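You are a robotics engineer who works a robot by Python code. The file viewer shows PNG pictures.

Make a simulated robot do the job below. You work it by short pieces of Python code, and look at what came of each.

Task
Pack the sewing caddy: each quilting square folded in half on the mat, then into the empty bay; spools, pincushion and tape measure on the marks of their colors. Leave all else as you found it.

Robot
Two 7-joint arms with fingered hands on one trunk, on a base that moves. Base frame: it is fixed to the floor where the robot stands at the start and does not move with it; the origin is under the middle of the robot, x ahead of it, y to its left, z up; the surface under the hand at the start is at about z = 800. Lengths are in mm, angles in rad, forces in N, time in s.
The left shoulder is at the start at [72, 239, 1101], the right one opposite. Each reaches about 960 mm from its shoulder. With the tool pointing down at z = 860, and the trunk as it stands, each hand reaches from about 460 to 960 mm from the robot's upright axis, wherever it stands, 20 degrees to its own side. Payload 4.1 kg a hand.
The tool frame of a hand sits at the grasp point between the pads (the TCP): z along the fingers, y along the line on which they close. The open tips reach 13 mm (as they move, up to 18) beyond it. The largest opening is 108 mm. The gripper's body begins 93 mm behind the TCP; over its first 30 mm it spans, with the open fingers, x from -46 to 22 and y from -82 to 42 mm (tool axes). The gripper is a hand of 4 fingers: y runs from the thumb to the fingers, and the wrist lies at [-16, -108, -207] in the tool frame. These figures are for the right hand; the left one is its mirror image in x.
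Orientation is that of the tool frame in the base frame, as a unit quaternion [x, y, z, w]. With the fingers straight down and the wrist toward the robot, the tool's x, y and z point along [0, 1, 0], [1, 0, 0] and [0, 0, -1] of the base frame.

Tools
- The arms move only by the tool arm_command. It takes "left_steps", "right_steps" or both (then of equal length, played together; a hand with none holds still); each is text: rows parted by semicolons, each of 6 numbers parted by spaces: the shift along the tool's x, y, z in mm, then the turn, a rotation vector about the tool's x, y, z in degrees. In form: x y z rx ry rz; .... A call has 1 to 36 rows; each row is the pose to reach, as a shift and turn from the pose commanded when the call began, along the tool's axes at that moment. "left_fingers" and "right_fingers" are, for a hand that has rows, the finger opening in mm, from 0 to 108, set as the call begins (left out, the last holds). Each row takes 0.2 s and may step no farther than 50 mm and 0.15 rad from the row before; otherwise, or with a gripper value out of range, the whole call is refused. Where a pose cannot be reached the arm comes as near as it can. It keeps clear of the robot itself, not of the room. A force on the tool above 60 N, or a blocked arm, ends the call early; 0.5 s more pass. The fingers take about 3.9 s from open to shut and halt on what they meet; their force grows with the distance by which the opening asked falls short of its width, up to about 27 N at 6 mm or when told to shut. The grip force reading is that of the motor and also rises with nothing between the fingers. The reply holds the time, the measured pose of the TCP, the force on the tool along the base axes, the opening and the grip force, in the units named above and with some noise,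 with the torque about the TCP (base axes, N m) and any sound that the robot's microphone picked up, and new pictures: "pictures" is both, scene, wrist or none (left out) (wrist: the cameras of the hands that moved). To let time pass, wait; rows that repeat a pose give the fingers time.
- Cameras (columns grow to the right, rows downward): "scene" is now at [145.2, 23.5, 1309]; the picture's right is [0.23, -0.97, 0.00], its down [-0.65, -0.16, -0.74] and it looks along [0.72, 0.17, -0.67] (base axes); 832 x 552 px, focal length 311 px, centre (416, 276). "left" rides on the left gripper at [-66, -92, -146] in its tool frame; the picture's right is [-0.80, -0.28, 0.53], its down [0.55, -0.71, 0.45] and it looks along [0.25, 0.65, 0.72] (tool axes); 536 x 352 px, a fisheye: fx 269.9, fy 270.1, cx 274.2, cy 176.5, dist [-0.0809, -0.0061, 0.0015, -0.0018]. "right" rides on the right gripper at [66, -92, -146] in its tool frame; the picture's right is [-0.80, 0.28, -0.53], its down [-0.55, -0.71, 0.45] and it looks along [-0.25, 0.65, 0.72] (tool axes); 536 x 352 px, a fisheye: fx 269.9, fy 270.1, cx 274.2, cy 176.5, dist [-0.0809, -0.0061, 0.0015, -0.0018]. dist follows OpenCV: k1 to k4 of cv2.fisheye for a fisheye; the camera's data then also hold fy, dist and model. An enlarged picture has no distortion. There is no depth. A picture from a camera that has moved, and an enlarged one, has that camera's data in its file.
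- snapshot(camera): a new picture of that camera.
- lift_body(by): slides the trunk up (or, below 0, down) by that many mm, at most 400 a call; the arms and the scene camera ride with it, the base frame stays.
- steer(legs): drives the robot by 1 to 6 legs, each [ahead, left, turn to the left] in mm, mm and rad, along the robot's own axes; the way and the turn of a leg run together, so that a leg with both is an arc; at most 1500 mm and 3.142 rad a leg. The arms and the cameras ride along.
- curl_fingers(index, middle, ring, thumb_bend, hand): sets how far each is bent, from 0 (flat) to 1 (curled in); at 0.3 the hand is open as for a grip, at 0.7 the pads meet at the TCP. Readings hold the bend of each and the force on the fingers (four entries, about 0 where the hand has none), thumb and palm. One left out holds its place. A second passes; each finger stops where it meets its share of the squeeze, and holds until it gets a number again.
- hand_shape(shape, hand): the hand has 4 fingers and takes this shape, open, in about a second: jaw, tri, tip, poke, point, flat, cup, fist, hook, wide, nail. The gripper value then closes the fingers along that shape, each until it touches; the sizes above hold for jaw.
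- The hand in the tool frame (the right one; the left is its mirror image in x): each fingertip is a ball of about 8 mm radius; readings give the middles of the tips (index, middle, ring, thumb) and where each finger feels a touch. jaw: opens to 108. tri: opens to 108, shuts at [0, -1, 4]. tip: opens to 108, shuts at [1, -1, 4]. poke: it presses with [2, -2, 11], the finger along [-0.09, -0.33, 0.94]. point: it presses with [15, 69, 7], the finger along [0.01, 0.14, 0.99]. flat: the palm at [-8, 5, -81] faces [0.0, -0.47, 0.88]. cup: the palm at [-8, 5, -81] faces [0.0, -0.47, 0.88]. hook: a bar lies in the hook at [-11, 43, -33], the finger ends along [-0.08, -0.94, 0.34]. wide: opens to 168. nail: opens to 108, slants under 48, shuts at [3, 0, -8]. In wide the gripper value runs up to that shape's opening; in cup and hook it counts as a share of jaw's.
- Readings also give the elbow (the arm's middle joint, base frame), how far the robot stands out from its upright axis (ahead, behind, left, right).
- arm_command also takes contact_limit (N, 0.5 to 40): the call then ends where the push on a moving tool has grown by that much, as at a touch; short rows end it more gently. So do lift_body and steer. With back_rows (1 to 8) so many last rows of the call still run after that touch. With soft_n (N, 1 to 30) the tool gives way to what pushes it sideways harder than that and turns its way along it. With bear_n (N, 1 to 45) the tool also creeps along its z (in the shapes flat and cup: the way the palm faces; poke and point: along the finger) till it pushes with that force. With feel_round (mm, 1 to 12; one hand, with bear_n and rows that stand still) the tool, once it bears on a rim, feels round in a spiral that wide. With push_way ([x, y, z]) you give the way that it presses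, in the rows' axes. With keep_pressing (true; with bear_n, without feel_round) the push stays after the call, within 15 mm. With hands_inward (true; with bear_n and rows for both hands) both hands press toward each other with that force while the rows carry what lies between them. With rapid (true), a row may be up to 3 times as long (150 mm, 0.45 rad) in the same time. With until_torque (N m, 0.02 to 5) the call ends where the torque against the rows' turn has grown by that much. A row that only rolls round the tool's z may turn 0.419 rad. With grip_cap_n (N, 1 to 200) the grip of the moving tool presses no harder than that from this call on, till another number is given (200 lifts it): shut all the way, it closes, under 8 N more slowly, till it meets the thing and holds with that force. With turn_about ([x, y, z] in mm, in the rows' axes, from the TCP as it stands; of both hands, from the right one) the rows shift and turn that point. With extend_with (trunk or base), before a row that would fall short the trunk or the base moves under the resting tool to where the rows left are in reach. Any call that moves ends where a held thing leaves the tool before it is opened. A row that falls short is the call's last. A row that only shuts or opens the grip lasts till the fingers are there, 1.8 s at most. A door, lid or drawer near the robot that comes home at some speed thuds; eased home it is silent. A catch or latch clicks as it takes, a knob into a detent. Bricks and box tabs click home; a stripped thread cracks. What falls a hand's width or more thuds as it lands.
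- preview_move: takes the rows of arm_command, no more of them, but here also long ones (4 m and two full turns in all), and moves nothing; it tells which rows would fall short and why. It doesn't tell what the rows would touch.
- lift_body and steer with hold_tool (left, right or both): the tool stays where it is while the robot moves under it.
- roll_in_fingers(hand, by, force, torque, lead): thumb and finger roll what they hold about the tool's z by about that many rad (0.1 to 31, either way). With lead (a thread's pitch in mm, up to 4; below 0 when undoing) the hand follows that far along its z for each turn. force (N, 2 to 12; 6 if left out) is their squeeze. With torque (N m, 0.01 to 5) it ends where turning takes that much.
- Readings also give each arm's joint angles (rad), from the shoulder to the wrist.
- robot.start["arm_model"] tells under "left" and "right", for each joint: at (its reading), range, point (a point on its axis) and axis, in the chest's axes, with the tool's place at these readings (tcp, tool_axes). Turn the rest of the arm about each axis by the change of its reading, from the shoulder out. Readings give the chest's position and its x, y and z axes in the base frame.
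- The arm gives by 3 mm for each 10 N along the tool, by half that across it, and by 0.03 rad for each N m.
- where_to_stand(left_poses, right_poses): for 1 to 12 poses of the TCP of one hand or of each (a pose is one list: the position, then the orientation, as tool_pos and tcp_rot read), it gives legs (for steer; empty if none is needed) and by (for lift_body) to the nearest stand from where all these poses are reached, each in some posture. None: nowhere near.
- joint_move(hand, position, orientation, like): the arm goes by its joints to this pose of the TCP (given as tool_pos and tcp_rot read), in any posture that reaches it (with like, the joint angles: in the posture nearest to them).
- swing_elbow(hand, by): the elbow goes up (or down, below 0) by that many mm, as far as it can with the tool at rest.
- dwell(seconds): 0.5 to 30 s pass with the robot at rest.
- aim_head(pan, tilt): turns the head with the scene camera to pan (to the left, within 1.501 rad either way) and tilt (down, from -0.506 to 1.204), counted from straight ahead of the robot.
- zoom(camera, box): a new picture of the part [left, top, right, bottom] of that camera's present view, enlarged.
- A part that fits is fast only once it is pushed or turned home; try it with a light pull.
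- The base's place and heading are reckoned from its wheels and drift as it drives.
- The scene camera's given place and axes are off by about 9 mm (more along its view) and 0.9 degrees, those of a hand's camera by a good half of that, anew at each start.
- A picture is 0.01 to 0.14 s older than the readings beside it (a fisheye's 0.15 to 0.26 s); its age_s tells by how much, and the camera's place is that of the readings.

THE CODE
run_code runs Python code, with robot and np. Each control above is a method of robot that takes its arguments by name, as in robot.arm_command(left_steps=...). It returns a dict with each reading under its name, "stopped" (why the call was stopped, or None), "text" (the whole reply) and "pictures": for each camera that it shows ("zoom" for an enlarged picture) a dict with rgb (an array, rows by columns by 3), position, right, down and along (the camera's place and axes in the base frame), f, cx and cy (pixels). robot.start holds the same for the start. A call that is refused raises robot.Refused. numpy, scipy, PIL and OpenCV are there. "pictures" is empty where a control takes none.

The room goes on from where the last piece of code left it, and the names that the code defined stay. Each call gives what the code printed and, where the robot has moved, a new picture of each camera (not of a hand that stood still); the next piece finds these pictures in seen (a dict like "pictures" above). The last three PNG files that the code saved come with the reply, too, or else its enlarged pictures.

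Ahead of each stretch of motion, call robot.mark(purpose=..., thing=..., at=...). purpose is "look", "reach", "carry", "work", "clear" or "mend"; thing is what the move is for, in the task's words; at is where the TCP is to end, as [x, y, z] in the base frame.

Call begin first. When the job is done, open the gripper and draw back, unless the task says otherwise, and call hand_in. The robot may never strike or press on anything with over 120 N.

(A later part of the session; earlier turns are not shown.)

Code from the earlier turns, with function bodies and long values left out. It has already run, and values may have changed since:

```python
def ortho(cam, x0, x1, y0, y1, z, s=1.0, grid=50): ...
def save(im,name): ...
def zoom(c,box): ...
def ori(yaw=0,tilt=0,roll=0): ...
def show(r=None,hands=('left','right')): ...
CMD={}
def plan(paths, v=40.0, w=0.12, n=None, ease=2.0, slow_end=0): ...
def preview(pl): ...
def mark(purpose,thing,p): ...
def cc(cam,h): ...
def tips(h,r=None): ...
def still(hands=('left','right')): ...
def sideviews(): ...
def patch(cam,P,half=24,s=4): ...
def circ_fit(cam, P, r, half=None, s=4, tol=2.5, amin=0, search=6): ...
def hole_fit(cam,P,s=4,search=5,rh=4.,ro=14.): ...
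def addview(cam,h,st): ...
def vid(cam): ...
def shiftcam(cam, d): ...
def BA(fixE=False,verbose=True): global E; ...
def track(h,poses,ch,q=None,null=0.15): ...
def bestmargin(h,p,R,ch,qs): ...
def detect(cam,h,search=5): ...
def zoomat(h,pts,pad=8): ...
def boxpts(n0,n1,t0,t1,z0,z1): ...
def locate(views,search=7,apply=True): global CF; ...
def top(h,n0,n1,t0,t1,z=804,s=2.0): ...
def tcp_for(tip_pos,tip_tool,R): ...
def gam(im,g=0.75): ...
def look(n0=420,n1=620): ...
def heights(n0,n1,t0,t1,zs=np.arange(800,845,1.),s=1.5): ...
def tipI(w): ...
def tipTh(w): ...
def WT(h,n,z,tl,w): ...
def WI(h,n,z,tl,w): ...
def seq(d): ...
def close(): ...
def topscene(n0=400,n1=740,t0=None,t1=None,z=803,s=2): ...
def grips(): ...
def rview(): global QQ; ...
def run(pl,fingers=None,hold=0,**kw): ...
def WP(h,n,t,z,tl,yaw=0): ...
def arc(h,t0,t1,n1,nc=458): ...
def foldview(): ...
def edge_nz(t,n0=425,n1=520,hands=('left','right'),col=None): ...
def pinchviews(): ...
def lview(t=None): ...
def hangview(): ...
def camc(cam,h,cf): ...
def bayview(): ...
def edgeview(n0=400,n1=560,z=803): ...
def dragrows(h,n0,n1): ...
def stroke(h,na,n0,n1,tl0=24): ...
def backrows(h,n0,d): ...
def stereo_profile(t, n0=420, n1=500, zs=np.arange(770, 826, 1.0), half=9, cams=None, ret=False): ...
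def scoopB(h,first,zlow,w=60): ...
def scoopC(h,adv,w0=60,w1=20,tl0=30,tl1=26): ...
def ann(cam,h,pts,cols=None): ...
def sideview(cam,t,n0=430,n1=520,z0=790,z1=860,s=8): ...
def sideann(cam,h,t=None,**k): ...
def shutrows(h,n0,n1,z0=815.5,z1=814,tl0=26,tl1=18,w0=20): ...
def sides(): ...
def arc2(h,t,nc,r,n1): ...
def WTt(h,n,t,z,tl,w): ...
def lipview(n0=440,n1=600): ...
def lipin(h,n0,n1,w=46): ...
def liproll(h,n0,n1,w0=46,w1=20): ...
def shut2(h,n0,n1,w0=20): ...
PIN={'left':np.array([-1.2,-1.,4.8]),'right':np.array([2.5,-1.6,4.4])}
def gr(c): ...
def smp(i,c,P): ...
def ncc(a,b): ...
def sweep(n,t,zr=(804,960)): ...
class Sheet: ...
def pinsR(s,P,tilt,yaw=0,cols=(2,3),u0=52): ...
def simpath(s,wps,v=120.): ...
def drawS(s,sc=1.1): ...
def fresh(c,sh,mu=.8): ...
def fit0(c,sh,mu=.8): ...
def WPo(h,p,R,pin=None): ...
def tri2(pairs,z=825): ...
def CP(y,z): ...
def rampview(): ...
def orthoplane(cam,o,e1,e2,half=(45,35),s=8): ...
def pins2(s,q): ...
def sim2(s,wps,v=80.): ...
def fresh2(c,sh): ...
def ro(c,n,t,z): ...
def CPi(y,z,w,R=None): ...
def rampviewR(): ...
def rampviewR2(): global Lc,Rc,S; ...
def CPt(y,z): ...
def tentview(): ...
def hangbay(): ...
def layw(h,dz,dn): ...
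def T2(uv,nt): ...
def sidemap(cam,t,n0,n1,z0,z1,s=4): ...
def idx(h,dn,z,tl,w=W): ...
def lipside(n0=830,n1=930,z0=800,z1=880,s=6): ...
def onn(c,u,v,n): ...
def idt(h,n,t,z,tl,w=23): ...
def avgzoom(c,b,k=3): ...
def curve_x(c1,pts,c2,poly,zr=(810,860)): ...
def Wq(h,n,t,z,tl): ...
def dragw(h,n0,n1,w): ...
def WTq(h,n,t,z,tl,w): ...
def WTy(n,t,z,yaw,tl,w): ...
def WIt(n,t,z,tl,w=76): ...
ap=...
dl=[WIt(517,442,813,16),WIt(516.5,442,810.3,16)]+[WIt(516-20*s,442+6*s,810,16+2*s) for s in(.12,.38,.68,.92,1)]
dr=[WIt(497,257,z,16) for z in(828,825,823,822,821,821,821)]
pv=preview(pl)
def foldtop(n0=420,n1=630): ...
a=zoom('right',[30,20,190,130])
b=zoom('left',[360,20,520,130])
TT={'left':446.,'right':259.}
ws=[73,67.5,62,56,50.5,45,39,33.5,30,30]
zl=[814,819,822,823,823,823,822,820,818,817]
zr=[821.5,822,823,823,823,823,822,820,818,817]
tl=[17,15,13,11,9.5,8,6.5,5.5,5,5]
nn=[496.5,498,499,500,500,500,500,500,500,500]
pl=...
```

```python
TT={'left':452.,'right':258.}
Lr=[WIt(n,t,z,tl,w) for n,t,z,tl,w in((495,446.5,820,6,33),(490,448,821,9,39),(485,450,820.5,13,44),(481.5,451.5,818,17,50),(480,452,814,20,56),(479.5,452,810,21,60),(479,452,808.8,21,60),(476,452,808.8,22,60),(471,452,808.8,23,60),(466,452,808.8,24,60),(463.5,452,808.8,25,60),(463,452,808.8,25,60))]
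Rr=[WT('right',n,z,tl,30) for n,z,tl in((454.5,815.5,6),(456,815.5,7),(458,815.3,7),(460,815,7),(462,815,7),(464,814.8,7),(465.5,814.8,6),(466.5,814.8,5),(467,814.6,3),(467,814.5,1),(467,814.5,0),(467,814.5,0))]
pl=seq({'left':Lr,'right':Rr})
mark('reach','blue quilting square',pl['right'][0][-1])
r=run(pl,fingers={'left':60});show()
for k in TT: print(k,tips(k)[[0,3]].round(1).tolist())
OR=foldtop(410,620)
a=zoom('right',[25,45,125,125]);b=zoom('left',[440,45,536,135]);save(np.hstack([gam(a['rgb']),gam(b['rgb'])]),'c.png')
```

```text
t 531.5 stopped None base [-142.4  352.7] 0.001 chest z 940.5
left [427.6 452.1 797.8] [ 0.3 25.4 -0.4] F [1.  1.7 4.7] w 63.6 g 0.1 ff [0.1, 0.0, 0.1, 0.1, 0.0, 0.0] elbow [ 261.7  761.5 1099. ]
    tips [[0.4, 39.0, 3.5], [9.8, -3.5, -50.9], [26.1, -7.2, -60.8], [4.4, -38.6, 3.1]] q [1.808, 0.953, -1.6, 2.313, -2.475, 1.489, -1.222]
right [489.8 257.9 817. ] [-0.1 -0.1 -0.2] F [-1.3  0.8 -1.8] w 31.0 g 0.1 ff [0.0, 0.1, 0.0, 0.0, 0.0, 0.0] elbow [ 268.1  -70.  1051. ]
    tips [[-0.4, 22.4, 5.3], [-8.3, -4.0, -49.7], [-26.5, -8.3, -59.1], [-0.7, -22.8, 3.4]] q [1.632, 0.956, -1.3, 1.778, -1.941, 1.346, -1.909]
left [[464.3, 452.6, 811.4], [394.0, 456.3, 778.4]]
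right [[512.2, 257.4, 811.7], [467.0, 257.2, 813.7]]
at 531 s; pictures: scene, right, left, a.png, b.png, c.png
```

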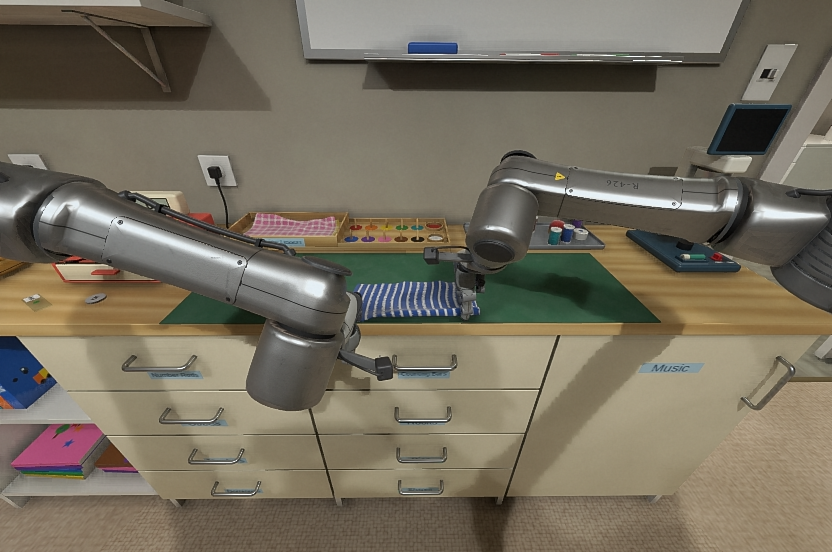

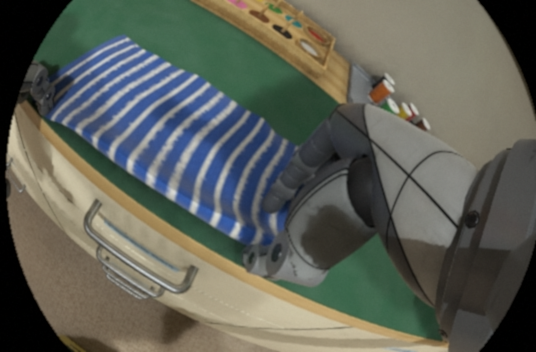

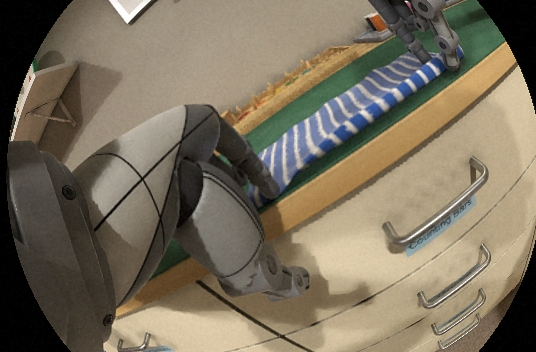

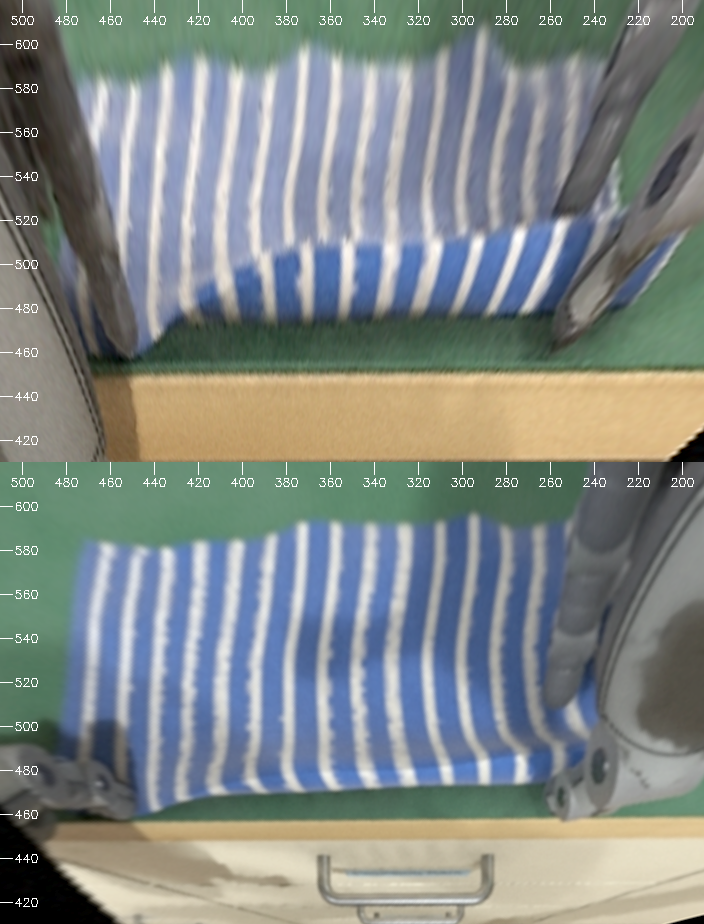

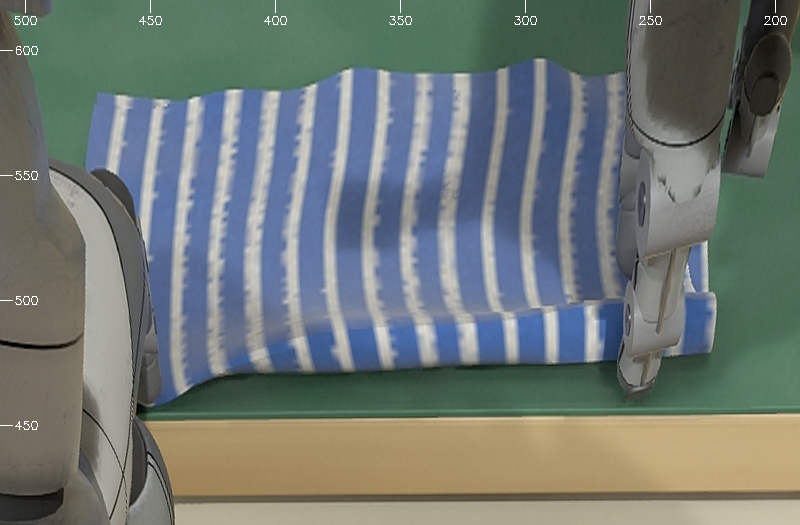

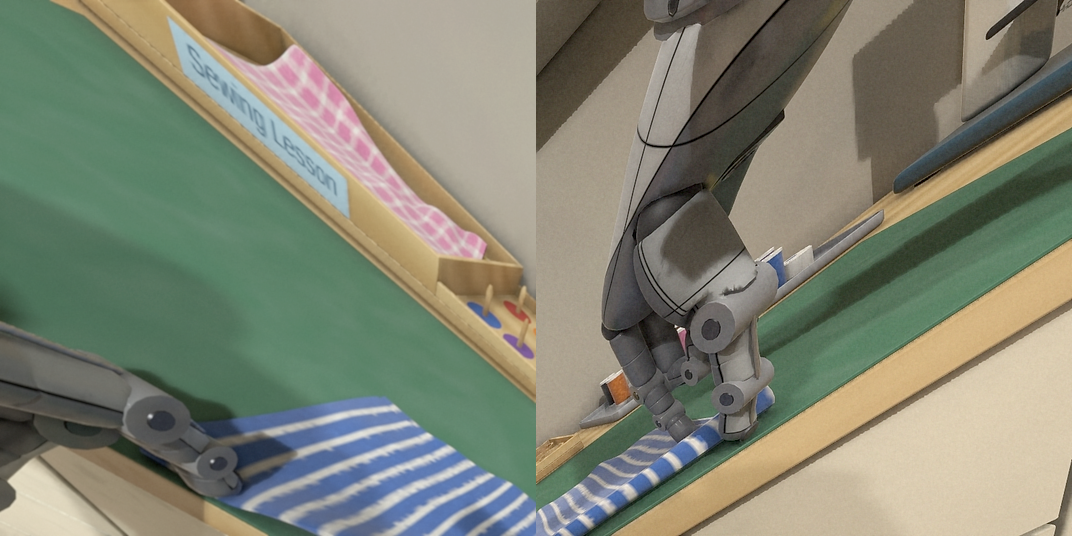

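```python
TT={'left':431.,'right':258.}
Lr=[WIt(n,t,z,tl,w) for n,t,z,tl,w in((465,452,815,24,57),(469,450,822,21,52),(477,445,826,17,46),(486,439,827,13,40),(493,434,825,10,35),(497,431.5,822.5,8,30),(498,431,821,7,30))]
Lr+=[WT('left',n,z,tl,30) for n,z,tl in((454,815.3,7),(457.5,815,7),(461,815.5,6),(464.5,816.5,3.5),(467,816,0.5),(468,815,-0.5))]
ws=[27,21.5,16,10,4.5,0,0]+[0]*6
Rr=[WT('right',n,z,tl,w) for (n,z,tl),w in zip([(469,814.5,0),(473,814.6,1),(477,814.8,2),(480.5,815,3),(483,815,4),(484,815,5),(484,815,5)]+[(484,815.3,5)]*6,ws)]
pl=seq({'left':Lr,'right':Rr})
for (p,R),w in zip(Lr,[57,52,46,40,35]+[30]*8): print((p+R@tipTh(w))[[0,2]].round(1),(p+R@tipI(w))[[0,2]].round(1))
mark('reach','blue quilting square',pl['right'][0][-1])
r=run(pl,fingers={'left':30,'right':0},grip_cap_n=10);show()
for k in TT: print(k,tips(k)[[0,3]].round(1).tolist())
sides()
save(gam(zoom('scene',[330,265,500,335])['rgb']),'c.png')
```

```text
[397.6 786.9] [465. 815.]
[404.9 799.2] [469. 822.]
[417.2 809.5] [477. 826.]
[431.1 816.1] [486. 827.]
[442.5 817.8] [493. 825.]
[451.2 817.8] [497.  822.5]
[452.1 817.1] [498. 821.]
[454.  815.3] [499.9 819.2]
[457.5 815. ] [503.4 818.9]
[461.  815.5] [506.9 818.6]
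[464.5 816.5] [510.5 817.6]
[467. 816.] [513.  814.7]
[468. 815.] [514.  812.9]
t 534.6 stopped None base [-142.4  352.7] 0.001 chest z 940.3
left [490.8 431.6 817. ] [-0.1 -0.4  0.2] F [-0.9  0.2 -0.2] w 31.9 g 2.8 ff [0.0, 0.0, 0.1, 0.1, 0.0, 0.0] elbow [ 264.1  748.7 1107. ]
    tips [[-1.4, 22.0, 4.1], [8.8, -3.6, -50.9], [26.6, -8.0, -58.4], [1.8, -23.3, 2.5]] q [1.834, 0.923, -1.574, 1.749, -1.834, 1.182, -1.831]
right [491.1 257.9 818.1] [-0.2  4.8 -0.1] F [ 0.3  0.1 -0.3] w 0.0 g 10.2 ff [0.0, 0.0, 0.1, 0.0, 1.2, 0.0] elbow [ 265.3  -74.3 1053. ]
    tips [[2.1, 6.1, 4.9], [-9.1, -2.3, -62.9], [-26.9, -5.9, -70.5], [1.9, -8.6, 4.0]] q [1.634, 0.969, -1.304, 1.847, -2.032, 1.34, -1.836]
left [[512.7, 430.1, 812.7], [467.5, 433.5, 814.7]]
right [[497.5, 260.0, 813.7], [482.8, 259.9, 813.4]]
at 535 s; pictures: scene, right, left, a.png, b.png, c.png
```

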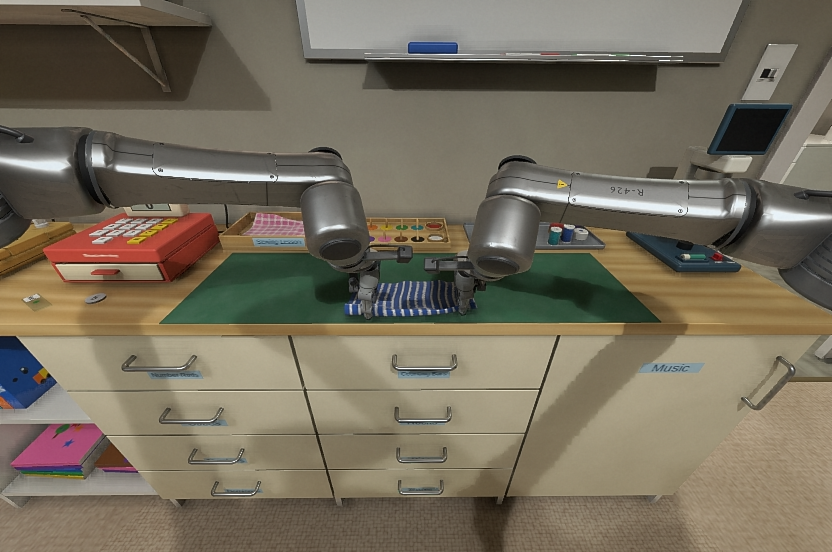

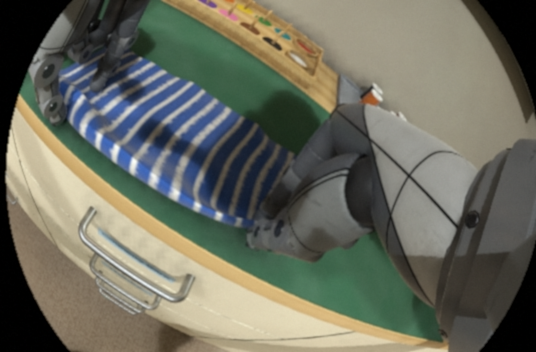

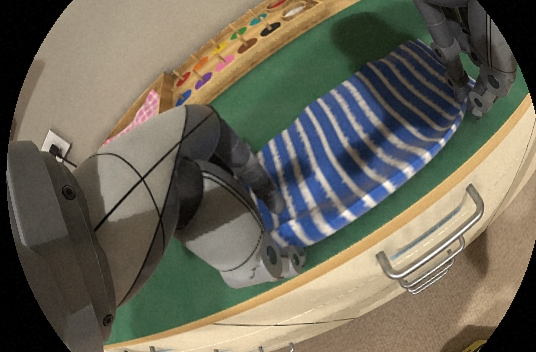

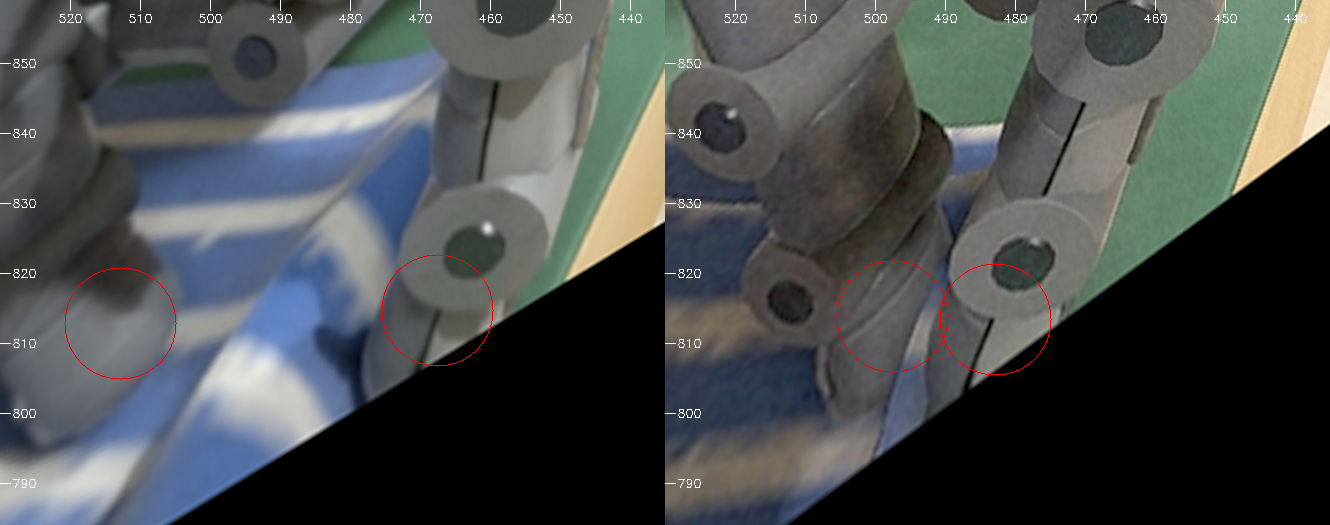

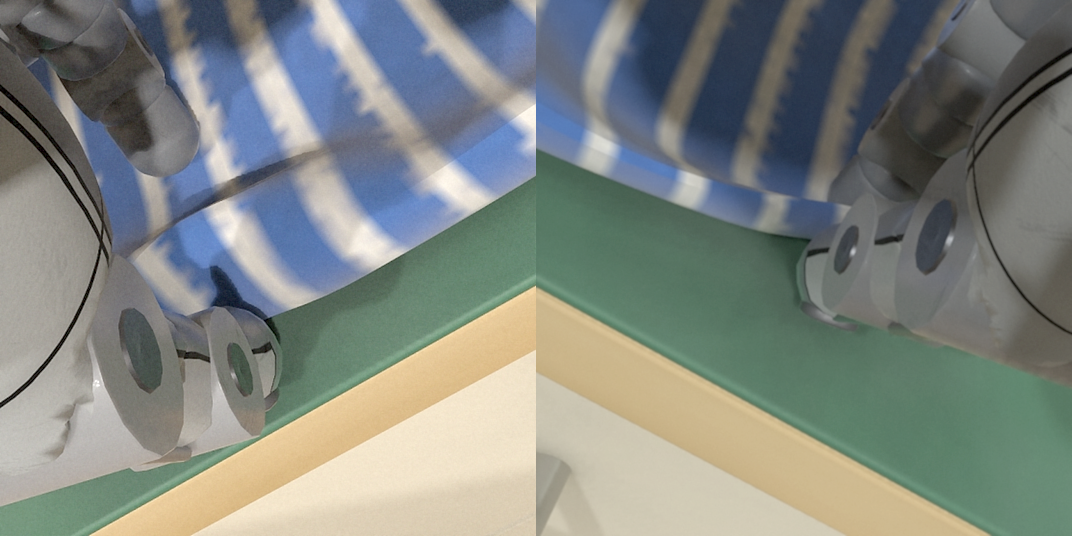

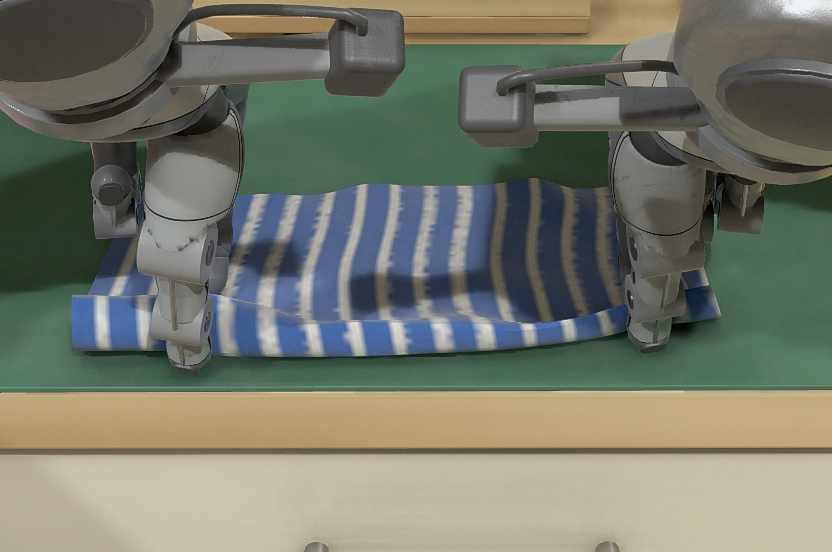

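```python
h='left'
Lr=[WI(h,n,z,tl,w) for n,z,tl,w in((515,811,-3,33),(521,810,-6,38.5),(526.5,810,-8.5,44),(530,810,-10,47),(531,810,-10.5,47))]
for (p,R),w in zip(Lr,[33,38.5,44,47,47]): print((p+R@tipTh(w))[[0,2]].round(1),(p+R@tipI(w))[[0,2]].round(1))
pl=seq({h:Lr})
mark('mend','blue quilting square',pl[h][0][-1])
r=run(pl,fingers=47);show()
print(tips(h)[[0,3]].round(1).tolist())
def leftview():
    T=tips('left')[3]
    cam=cc(zoomat('right',boxpts(T[0]-15,T[0]+60,T[1]-30,T[1]+30,798,850),1),'right')
    b=zoom('left',[240,170,380,310]);save(np.hstack([gam(cam['rgb'],.65),gam(b['rgb'],.65)]),'a.png')
    save(gam(zoom('scene',[335,275,425,330])['rgb']),'c.png')
leftview()
```

```text
[466.2 815.3] [515. 811.]
[467.  817.4] [521. 810.]
[467.4 820.5] [526.5 810. ]
[468.3 822.6] [530. 810.]
[469.4 823.2] [531. 810.]
  off left [-0.5 -0.2  2.4]
t 536.1 stopped None base [-142.5  352.6] 0.001 chest z 940.4
left [500.3 430.8 822.4] [ -0.2 -10.1  -0.1] F [-3.1  0.6  5.8] w 46.2 g 0.1 ff [0.0, 0.1, 0.1, 0.0, 0.0, 0.0] elbow [ 274.4  739.3 1096. ]
    tips [[0.6, 30.2, 5.6], [8.8, -3.6, -50.9], [27.7, -8.2, -59.9], [2.8, -31.1, 2.5]] q [1.805, 0.883, -1.55, 1.562, -1.63, 1.227, -2.051]
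right [490.8 257.8 818.2] [-0.2  4.8 -0.1] F [ 0.9  0.2 -1. ] w 0.0 g 10.3 ff [0.1, 0.0, 0.0, 0.0, 0.4, 0.1] elbow [ 265.7  -73.3 1053. ]
    tips [[2.1, 6.1, 4.9], [-9.1, -2.3, -62.9], [-27.6, -3.8, -71.6], [1.9, -8.6, 4.0]] q [1.634, 0.969, -1.304, 1.847, -2.033, 1.339, -1.836]
[[529.0, 431.3, 811.6], [469.2, 433.7, 825.4]]
at 536 s; pictures: scene, left, a.png, c.png
```

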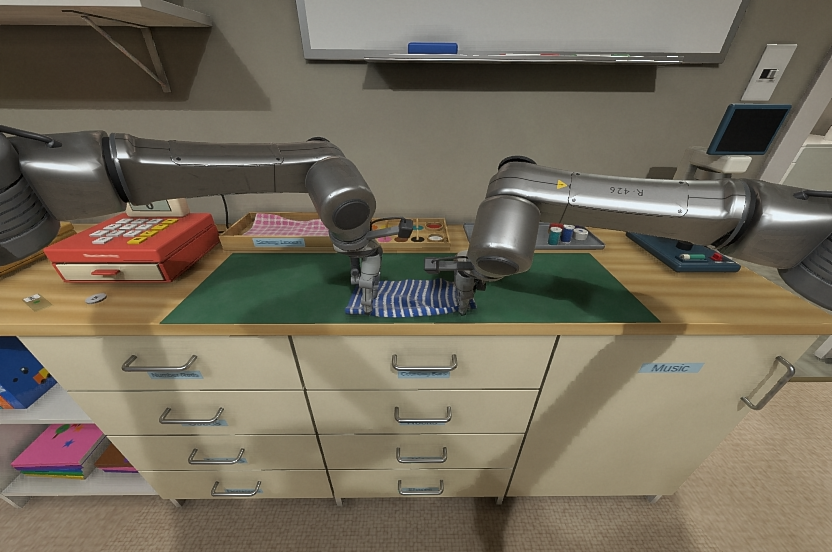

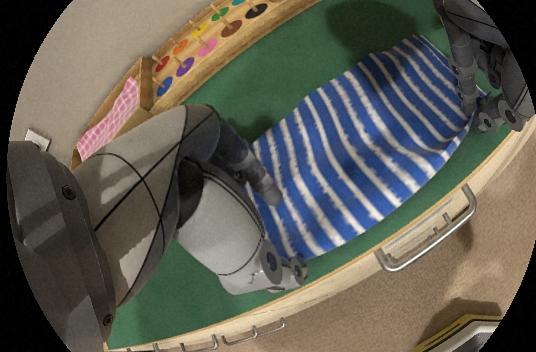

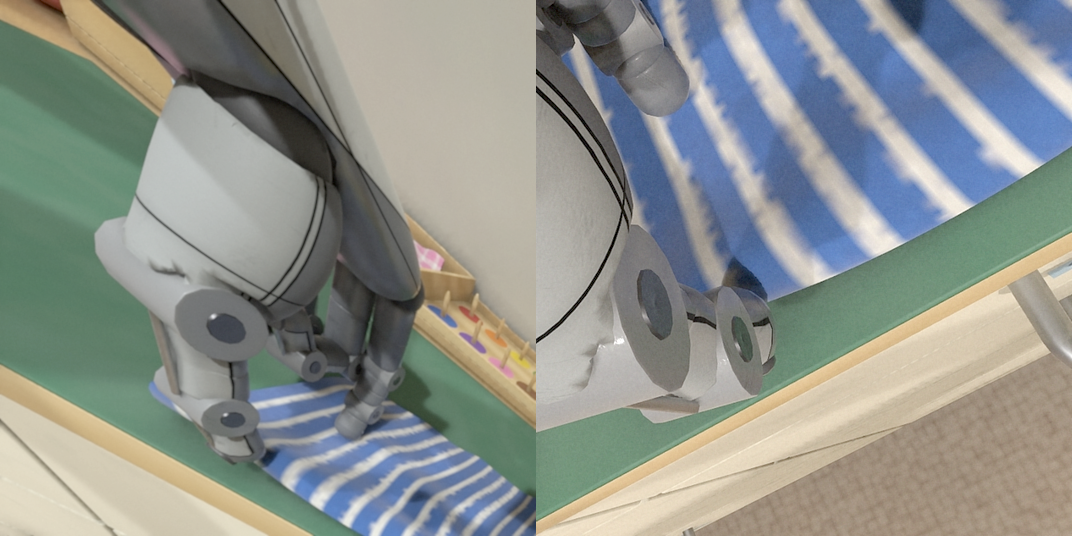

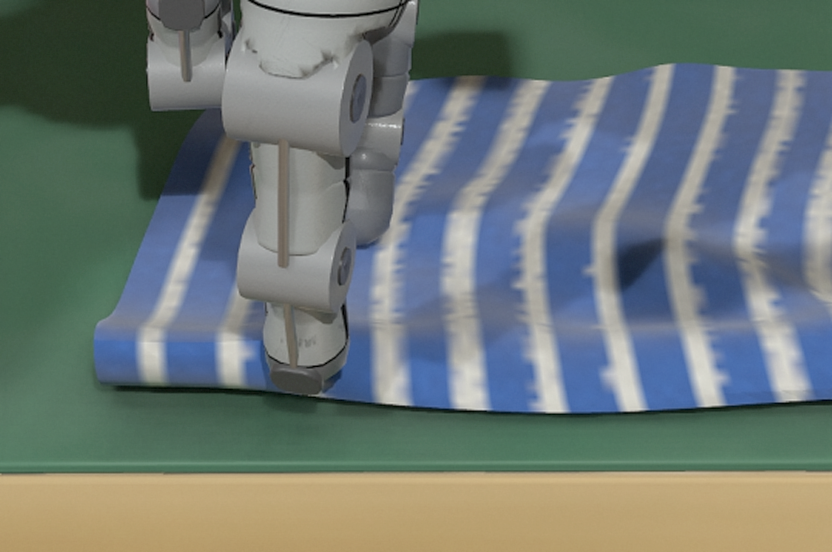

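```python
Lr=[WI(h,n,z,tl,w) for n,z,tl,w in((533,810.3,-9.5,50),(538,810.3,-8.5,55.5),(542,810.3,-7,60),(543,810.3,-6,60))]
for (p,R),w in zip(Lr,[50,55.5,60,60]): print((p+R@tipTh(w))[[0,2]].round(1),(p+R@tipI(w))[[0,2]].round(1))
pl=seq({h:Lr})
mark('mend','blue quilting square',pl[h][0][-1])
r=run(pl,fingers=60);show()
print(tips(h)[[0,3]].round(1).tolist())
leftview()
ZS=cc(zoom('scene',[330,265,500,335]),'scene');save(gam(ZS['rgb']),'b.png')
```

```text
[468.2 822.9] [533.  810.3]
[467.5 822.5] [538.  810.3]
[466.8 821.2] [542.  810.3]
[467.6 819.9] [543.  810.3]
t 538.4 stopped None base [-142.5  352.6] 0.001 chest z 940.4
left [505.1 430.6 820.1] [-0.1 -5.9 -0.3] F [-2.8  0.5  6.1] w 61.9 g 0.0 ff [0.0, 0.0, 0.0, 0.0, 0.0, 0.1] elbow [ 272.3  742.2 1098. ]
    tips [[0.5, 38.3, 3.1], [8.8, -3.6, -50.9], [27.7, -8.2, -59.9], [3.9, -38.2, 3.4]] q [1.81, 0.895, -1.557, 1.611, -1.71, 1.192, -1.983]
right [490.9 257.8 818.1] [-0.2  4.8 -0.1] F [ 0.6  0.1 -0.5] w 0.0 g 10.2 ff [0.0, 0.0, 0.0, 0.0, 0.9, 0.0] elbow [ 265.7  -73.3 1053. ]
    tips [[2.1, 6.1, 4.9], [-9.1, -2.3, -62.9], [-27.6, -3.8, -71.6], [1.9, -8.6, 4.0]] q [1.634, 0.969, -1.304, 1.847, -2.033, 1.339, -1.836]
[[542.9, 431.0, 813.1], [466.8, 434.6, 820.6]]
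at 538 s; pictures: scene, left, a.png, c.png, b.png
```

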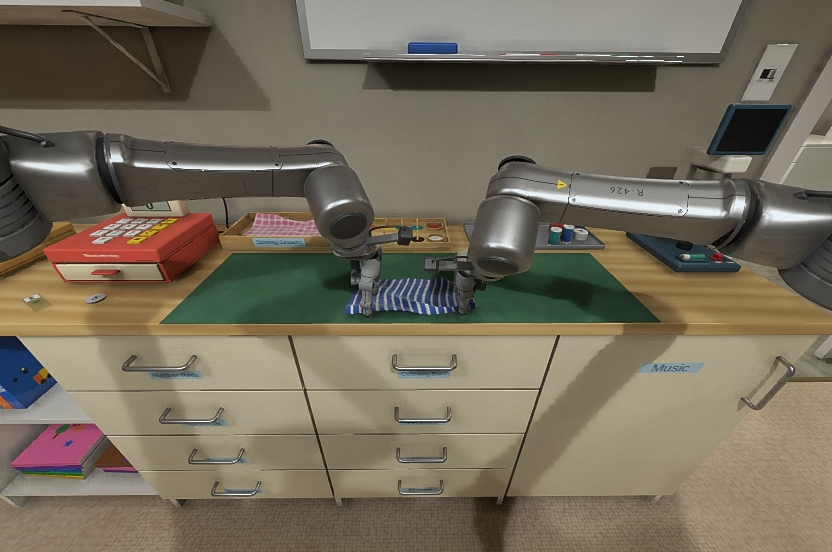

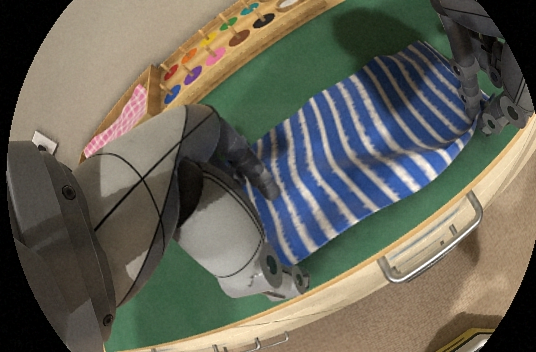

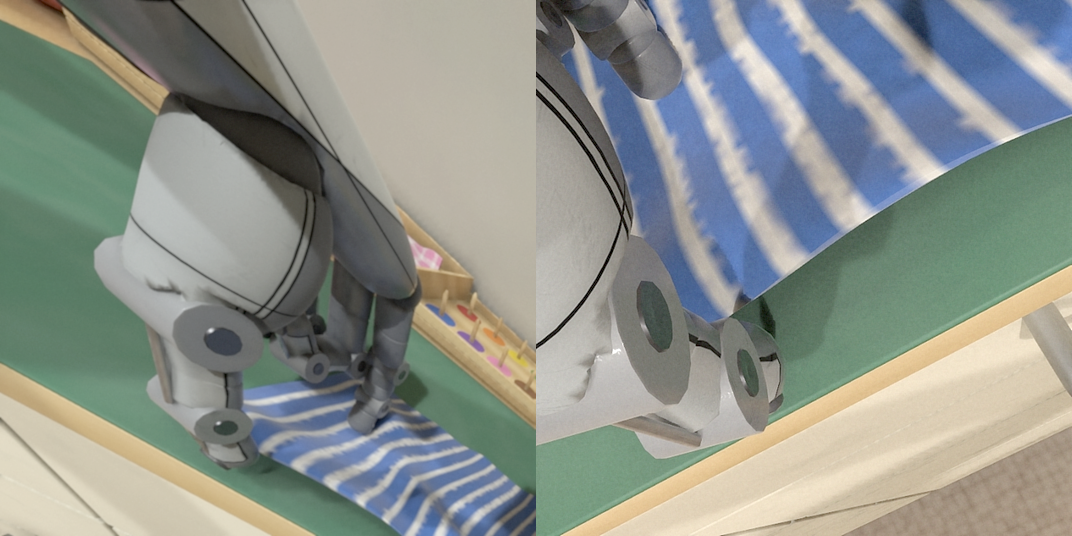

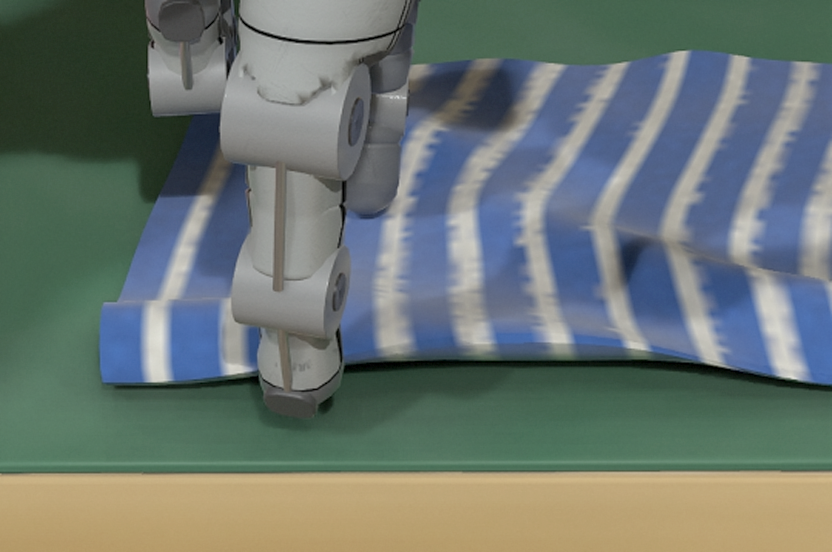

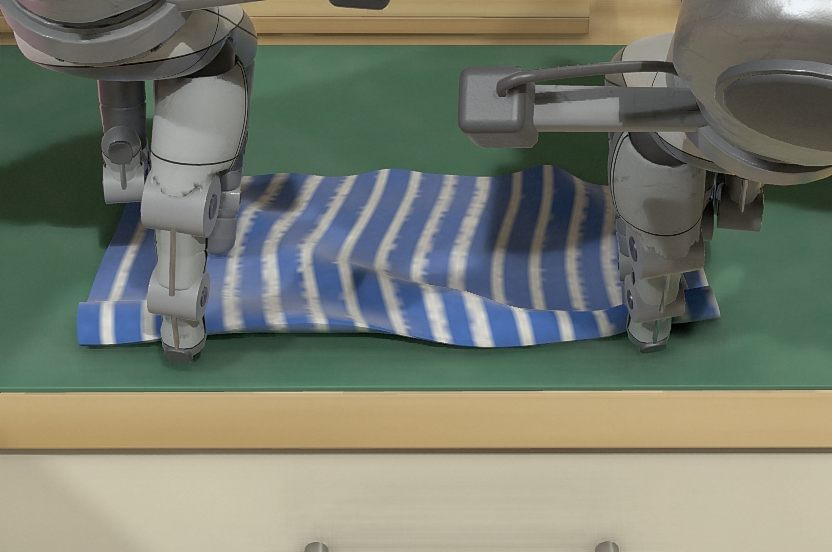

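```python
TT['left']=454.
Lr=[WTq(h,*a) for a in((464,431.5,821,-2,57),(461,435,820,3,52),(460,442,818.5,7,46),(460,449,817,9,40),(461,453,816,8,35),(463,454,815.2,6,30),(464.5,454,814.8,4,30))]
for (p,R),w in zip(Lr,[57,52,46,40,35,30,30]): print((p+R@tipTh(w))[[0,2]].round(1),(p+R@tipI(w))[[0,2]].round(1))
pl=seq({h:Lr})
mark('reach','blue quilting square',pl[h][0][-1])
r=run(pl,fingers=30);show()
print(tips(h)[[0,3]].round(1).tolist())
leftview();sides()
```

```text
[464. 821.] [536.9 816.8]
[461. 820.] [529.  821.9]
[460.  818.5] [521.7 824.4]
[460. 817.] [515.6 824.1]
[461. 816.] [511.7 821.4]
[463.  815.2] [508.9 818.3]
[464.5 814.8] [510.5 816.3]
t 540.4 stopped None base [-142.5  352.6] 0.001 chest z 940.3
left [487.3 454.4 818.7] [-0.2  4.2 -0.1] F [-2.   1.2 -0.5] w 29.4 g 0.0 ff [0.0, 0.0, 0.0, 0.0, 0.0, 0.1] elbow [ 250.6  771.4 1110. ]
    tips [[0.0, 23.1, 3.4], [8.8, -3.6, -50.9], [27.7, -8.2, -59.9], [0.6, -22.8, 3.0]] q [1.834, 0.993, -1.58, 1.848, -1.934, 1.164, -1.766]
right [491.1 258.  818.2] [-0.2  4.8 -0.1] F [ 1.2 -0.2 -0.8] w 0.0 g 10.3 ff [0.1, 0.0, 0.0, 0.0, 0.9, 0.1] elbow [ 265.7  -73.3 1053. ]
    tips [[2.1, 6.1, 4.9], [-9.1, -2.3, -62.9], [-27.6, -3.8, -71.6], [1.9, -8.6, 4.0]] q [1.634, 0.969, -1.304, 1.847, -2.032, 1.34, -1.836]
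[[510.6, 454.3, 817.0], [464.8, 455.1, 814.0]]
at 540 s; pictures: scene, left, c.png, a.png, b.png
```

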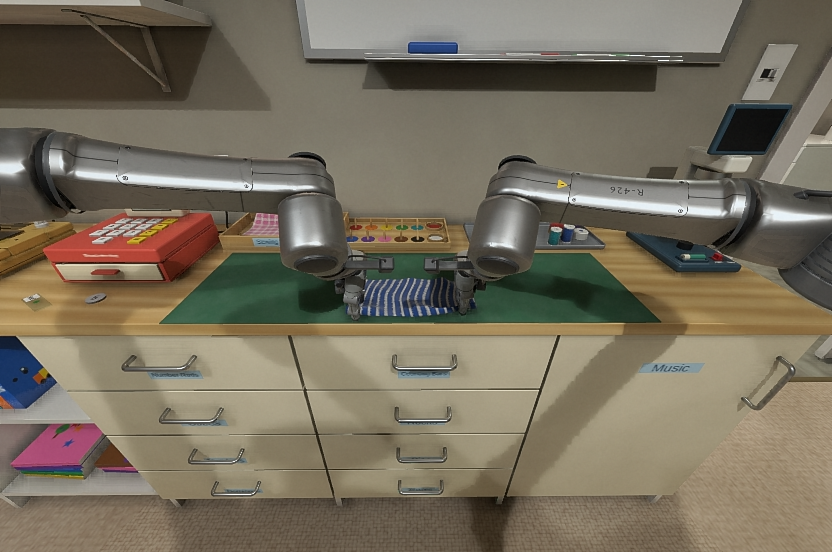

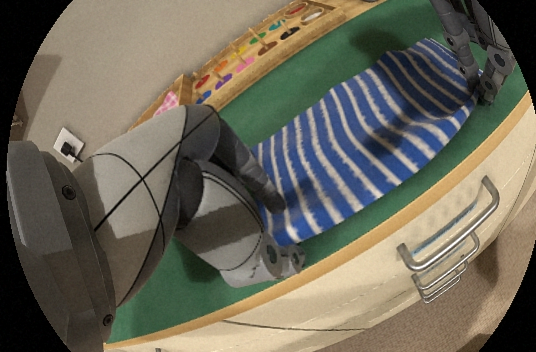

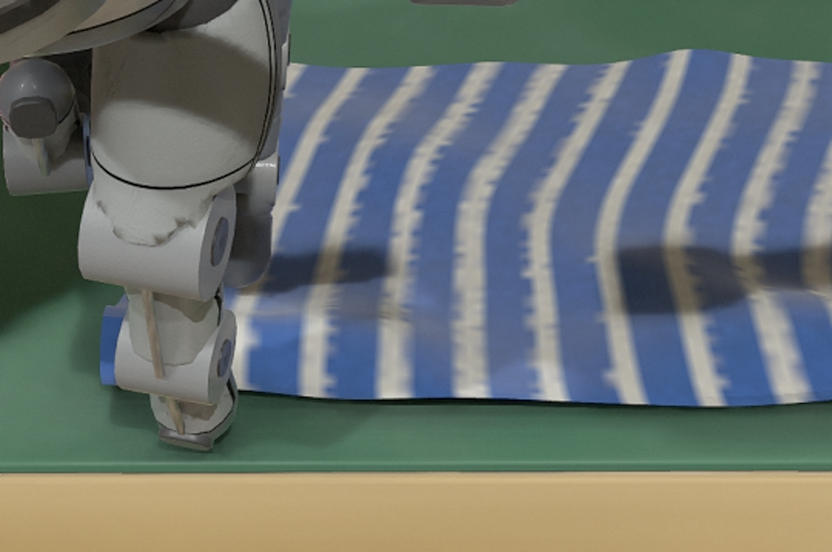

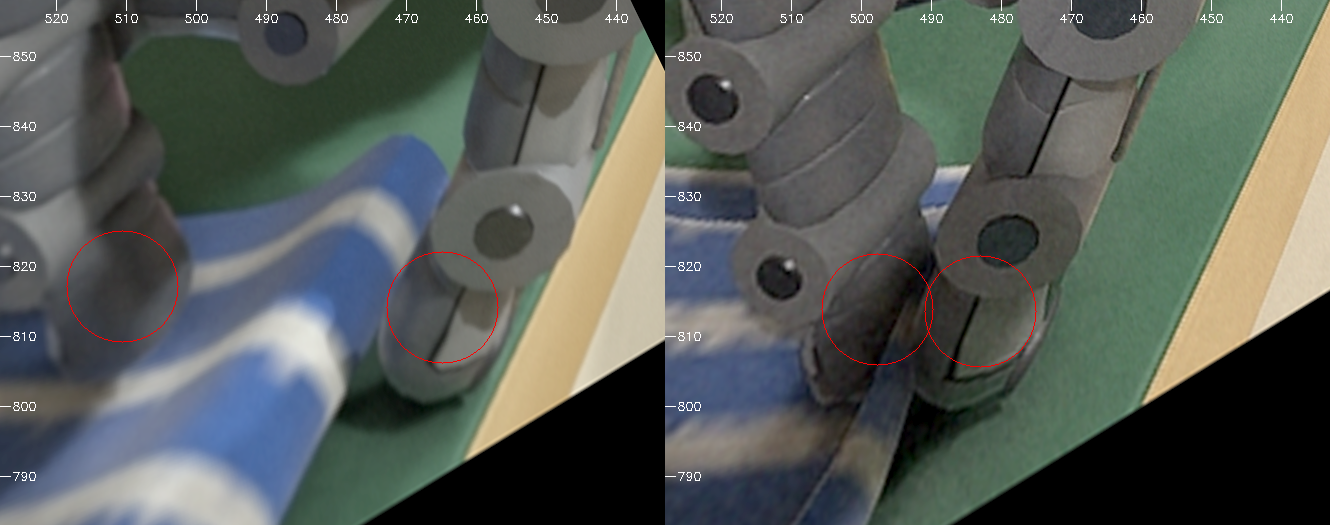

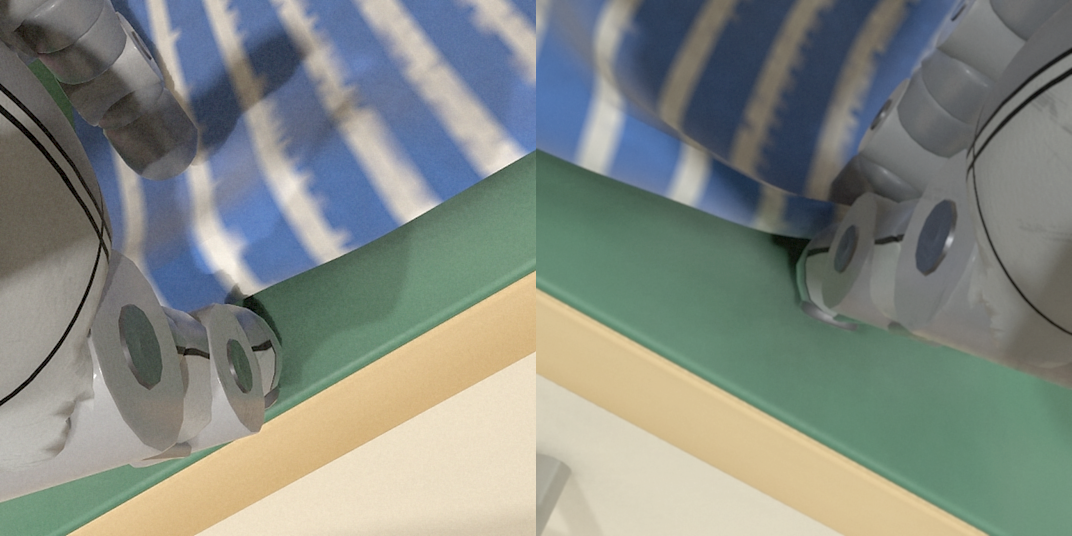

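```python
ws=[27,21.5,16,10,4.5,0,0]
Lr=[WT(h,n,z,tl,w) for (n,z,tl),w in zip([(467.5,814.5,2),(472,814.6,1),(476.5,814.8,2),(480,815,3),(482.5,815,4),(483.5,815,5),(483.5,815.2,5)],ws)]
pl=seq({h:Lr})
mark('reach','blue quilting square',pl[h][0][-1])
r=run(pl,fingers=0,grip_cap_n=10);show()
pinchviews()
```

```text
t 542.3 stopped None base [-142.4  352.7] 0.001 chest z 940.4
left [491.3 454.1 818.5] [-0.2  5.  -0. ] F [-2.4 -0.   1.8] w 0.0 g 10.2 ff [0.0, 0.0, 0.1, 0.0, 0.0, 0.0] elbow [ 251.5  771.  1109. ]
    tips [[-1.5, 6.1, 5.2], [8.8, -3.6, -50.9], [27.7, -8.2, -59.9], [-1.6, -9.2, 4.8]] q [1.831, 0.99, -1.58, 1.847, -1.951, 1.161, -1.759]
right [491.1 257.9 818.1] [-0.2  4.8 -0.1] F [ 1.1  0.1 -0.3] w 0.0 g 10.1 ff [0.0, 0.1, 0.1, 0.1, 1.3, 0.0] elbow [ 265.7  -73.3 1053. ]
    tips [[2.1, 6.1, 4.9], [-9.1, -2.3, -62.9], [-27.6, -3.8, -71.6], [1.9, -8.6, 4.0]] q [1.634, 0.969, -1.304, 1.847, -2.033, 1.34, -1.836]
at 543 s; pictures: scene, left, a.png, b.png
```

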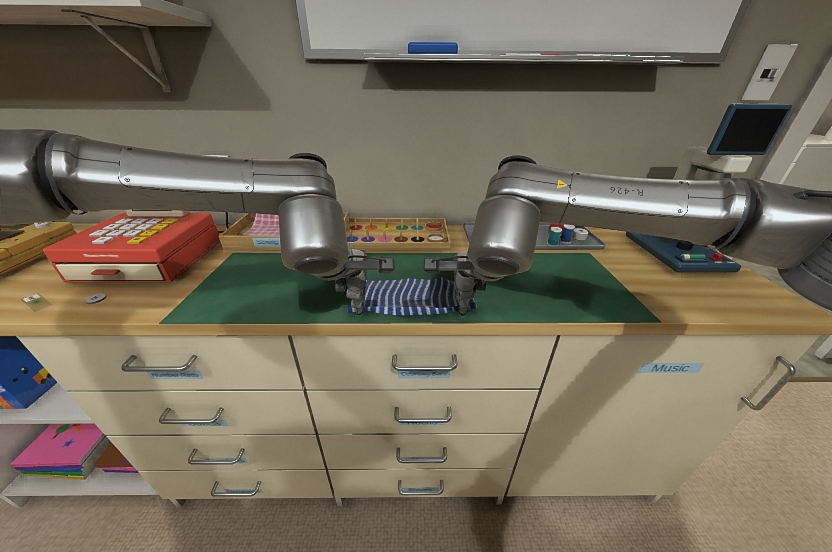

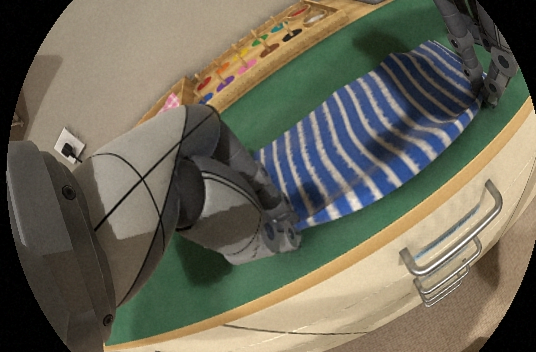

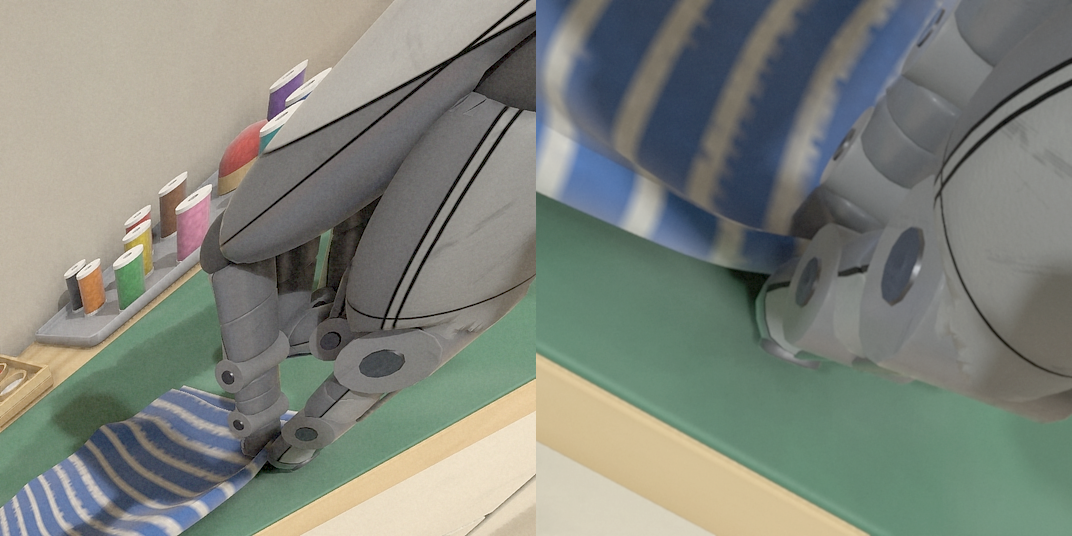

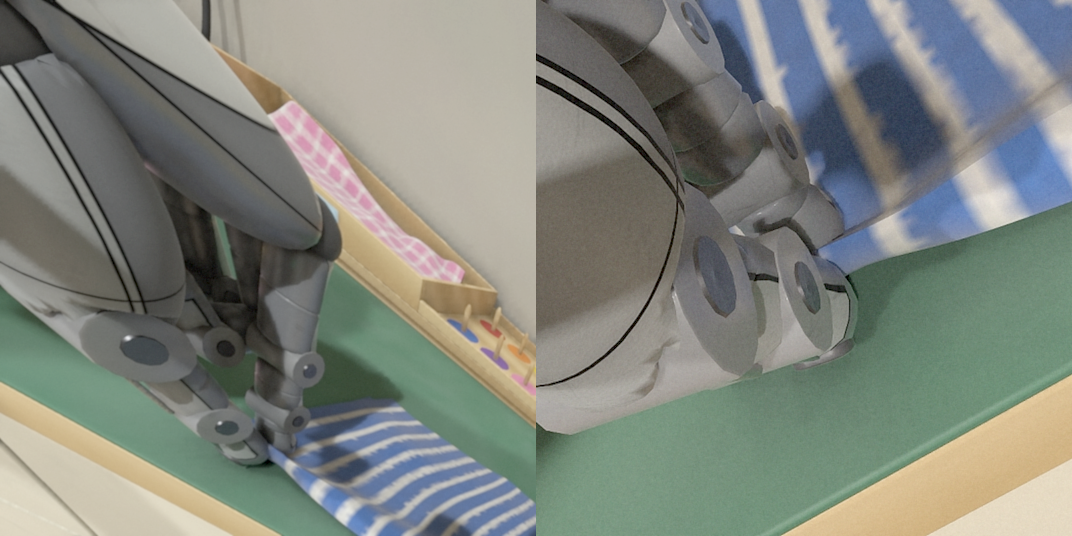

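```python
tp={k:(CMD[k][0]+CMD[k][1]@PIN[k])[1] for k in CMD};print(tp)
pl=plan({k:[WP(k,n,tp[k],z,tl) for n,z,tl in((492,828,5),(499,853,4))] for k in TT},v=12)
mark('carry','blue quilting square',pl['right'][0][-1])
r=run(pl);show()
save(gam(zoom('scene',[330,255,500,335])['rgb']),'c.png')
```

```text
{'left': np.float64(452.1), 'right': np.float64(259.7)}
t 544.4 stopped None base [-142.4  352.7] 0.001 chest z 939.5
left [501.2 454.6 857. ] [-0.1  3.8 -0.1] F [-1.4  1.2 -0.5] w 0.0 g 10.2 ff [0.0, 0.0, 0.0, 0.0, 0.0, 0.0] elbow [ 244.4  769.5 1125. ]
    tips [[-2.6, 3.9, 5.8], [9.3, -2.6, -63.2], [26.5, -4.8, -71.0], [-1.6, -9.0, 3.8]] q [1.887, 1.0, -1.571, 1.768, -1.838, 1.169, -1.869]
right [499.9 257.5 857.4] [-0.2  4.2 -0.1] F [-0.9  1.3 -2.9] w 0.0 g 9.6 ff [0.1, 0.1, 0.2, 0.0, 0.1, 0.0] elbow [ 262.3  -70.9 1069. ]
    tips [[1.9, 7.0, 4.1], [-9.1, -2.3, -62.9], [-27.6, -3.8, -71.6], [1.9, -8.6, 4.0]] q [1.682, 0.976, -1.274, 1.78, -1.953, 1.363, -1.916]
at 545 s; pictures: scene, right, left, c.png
```

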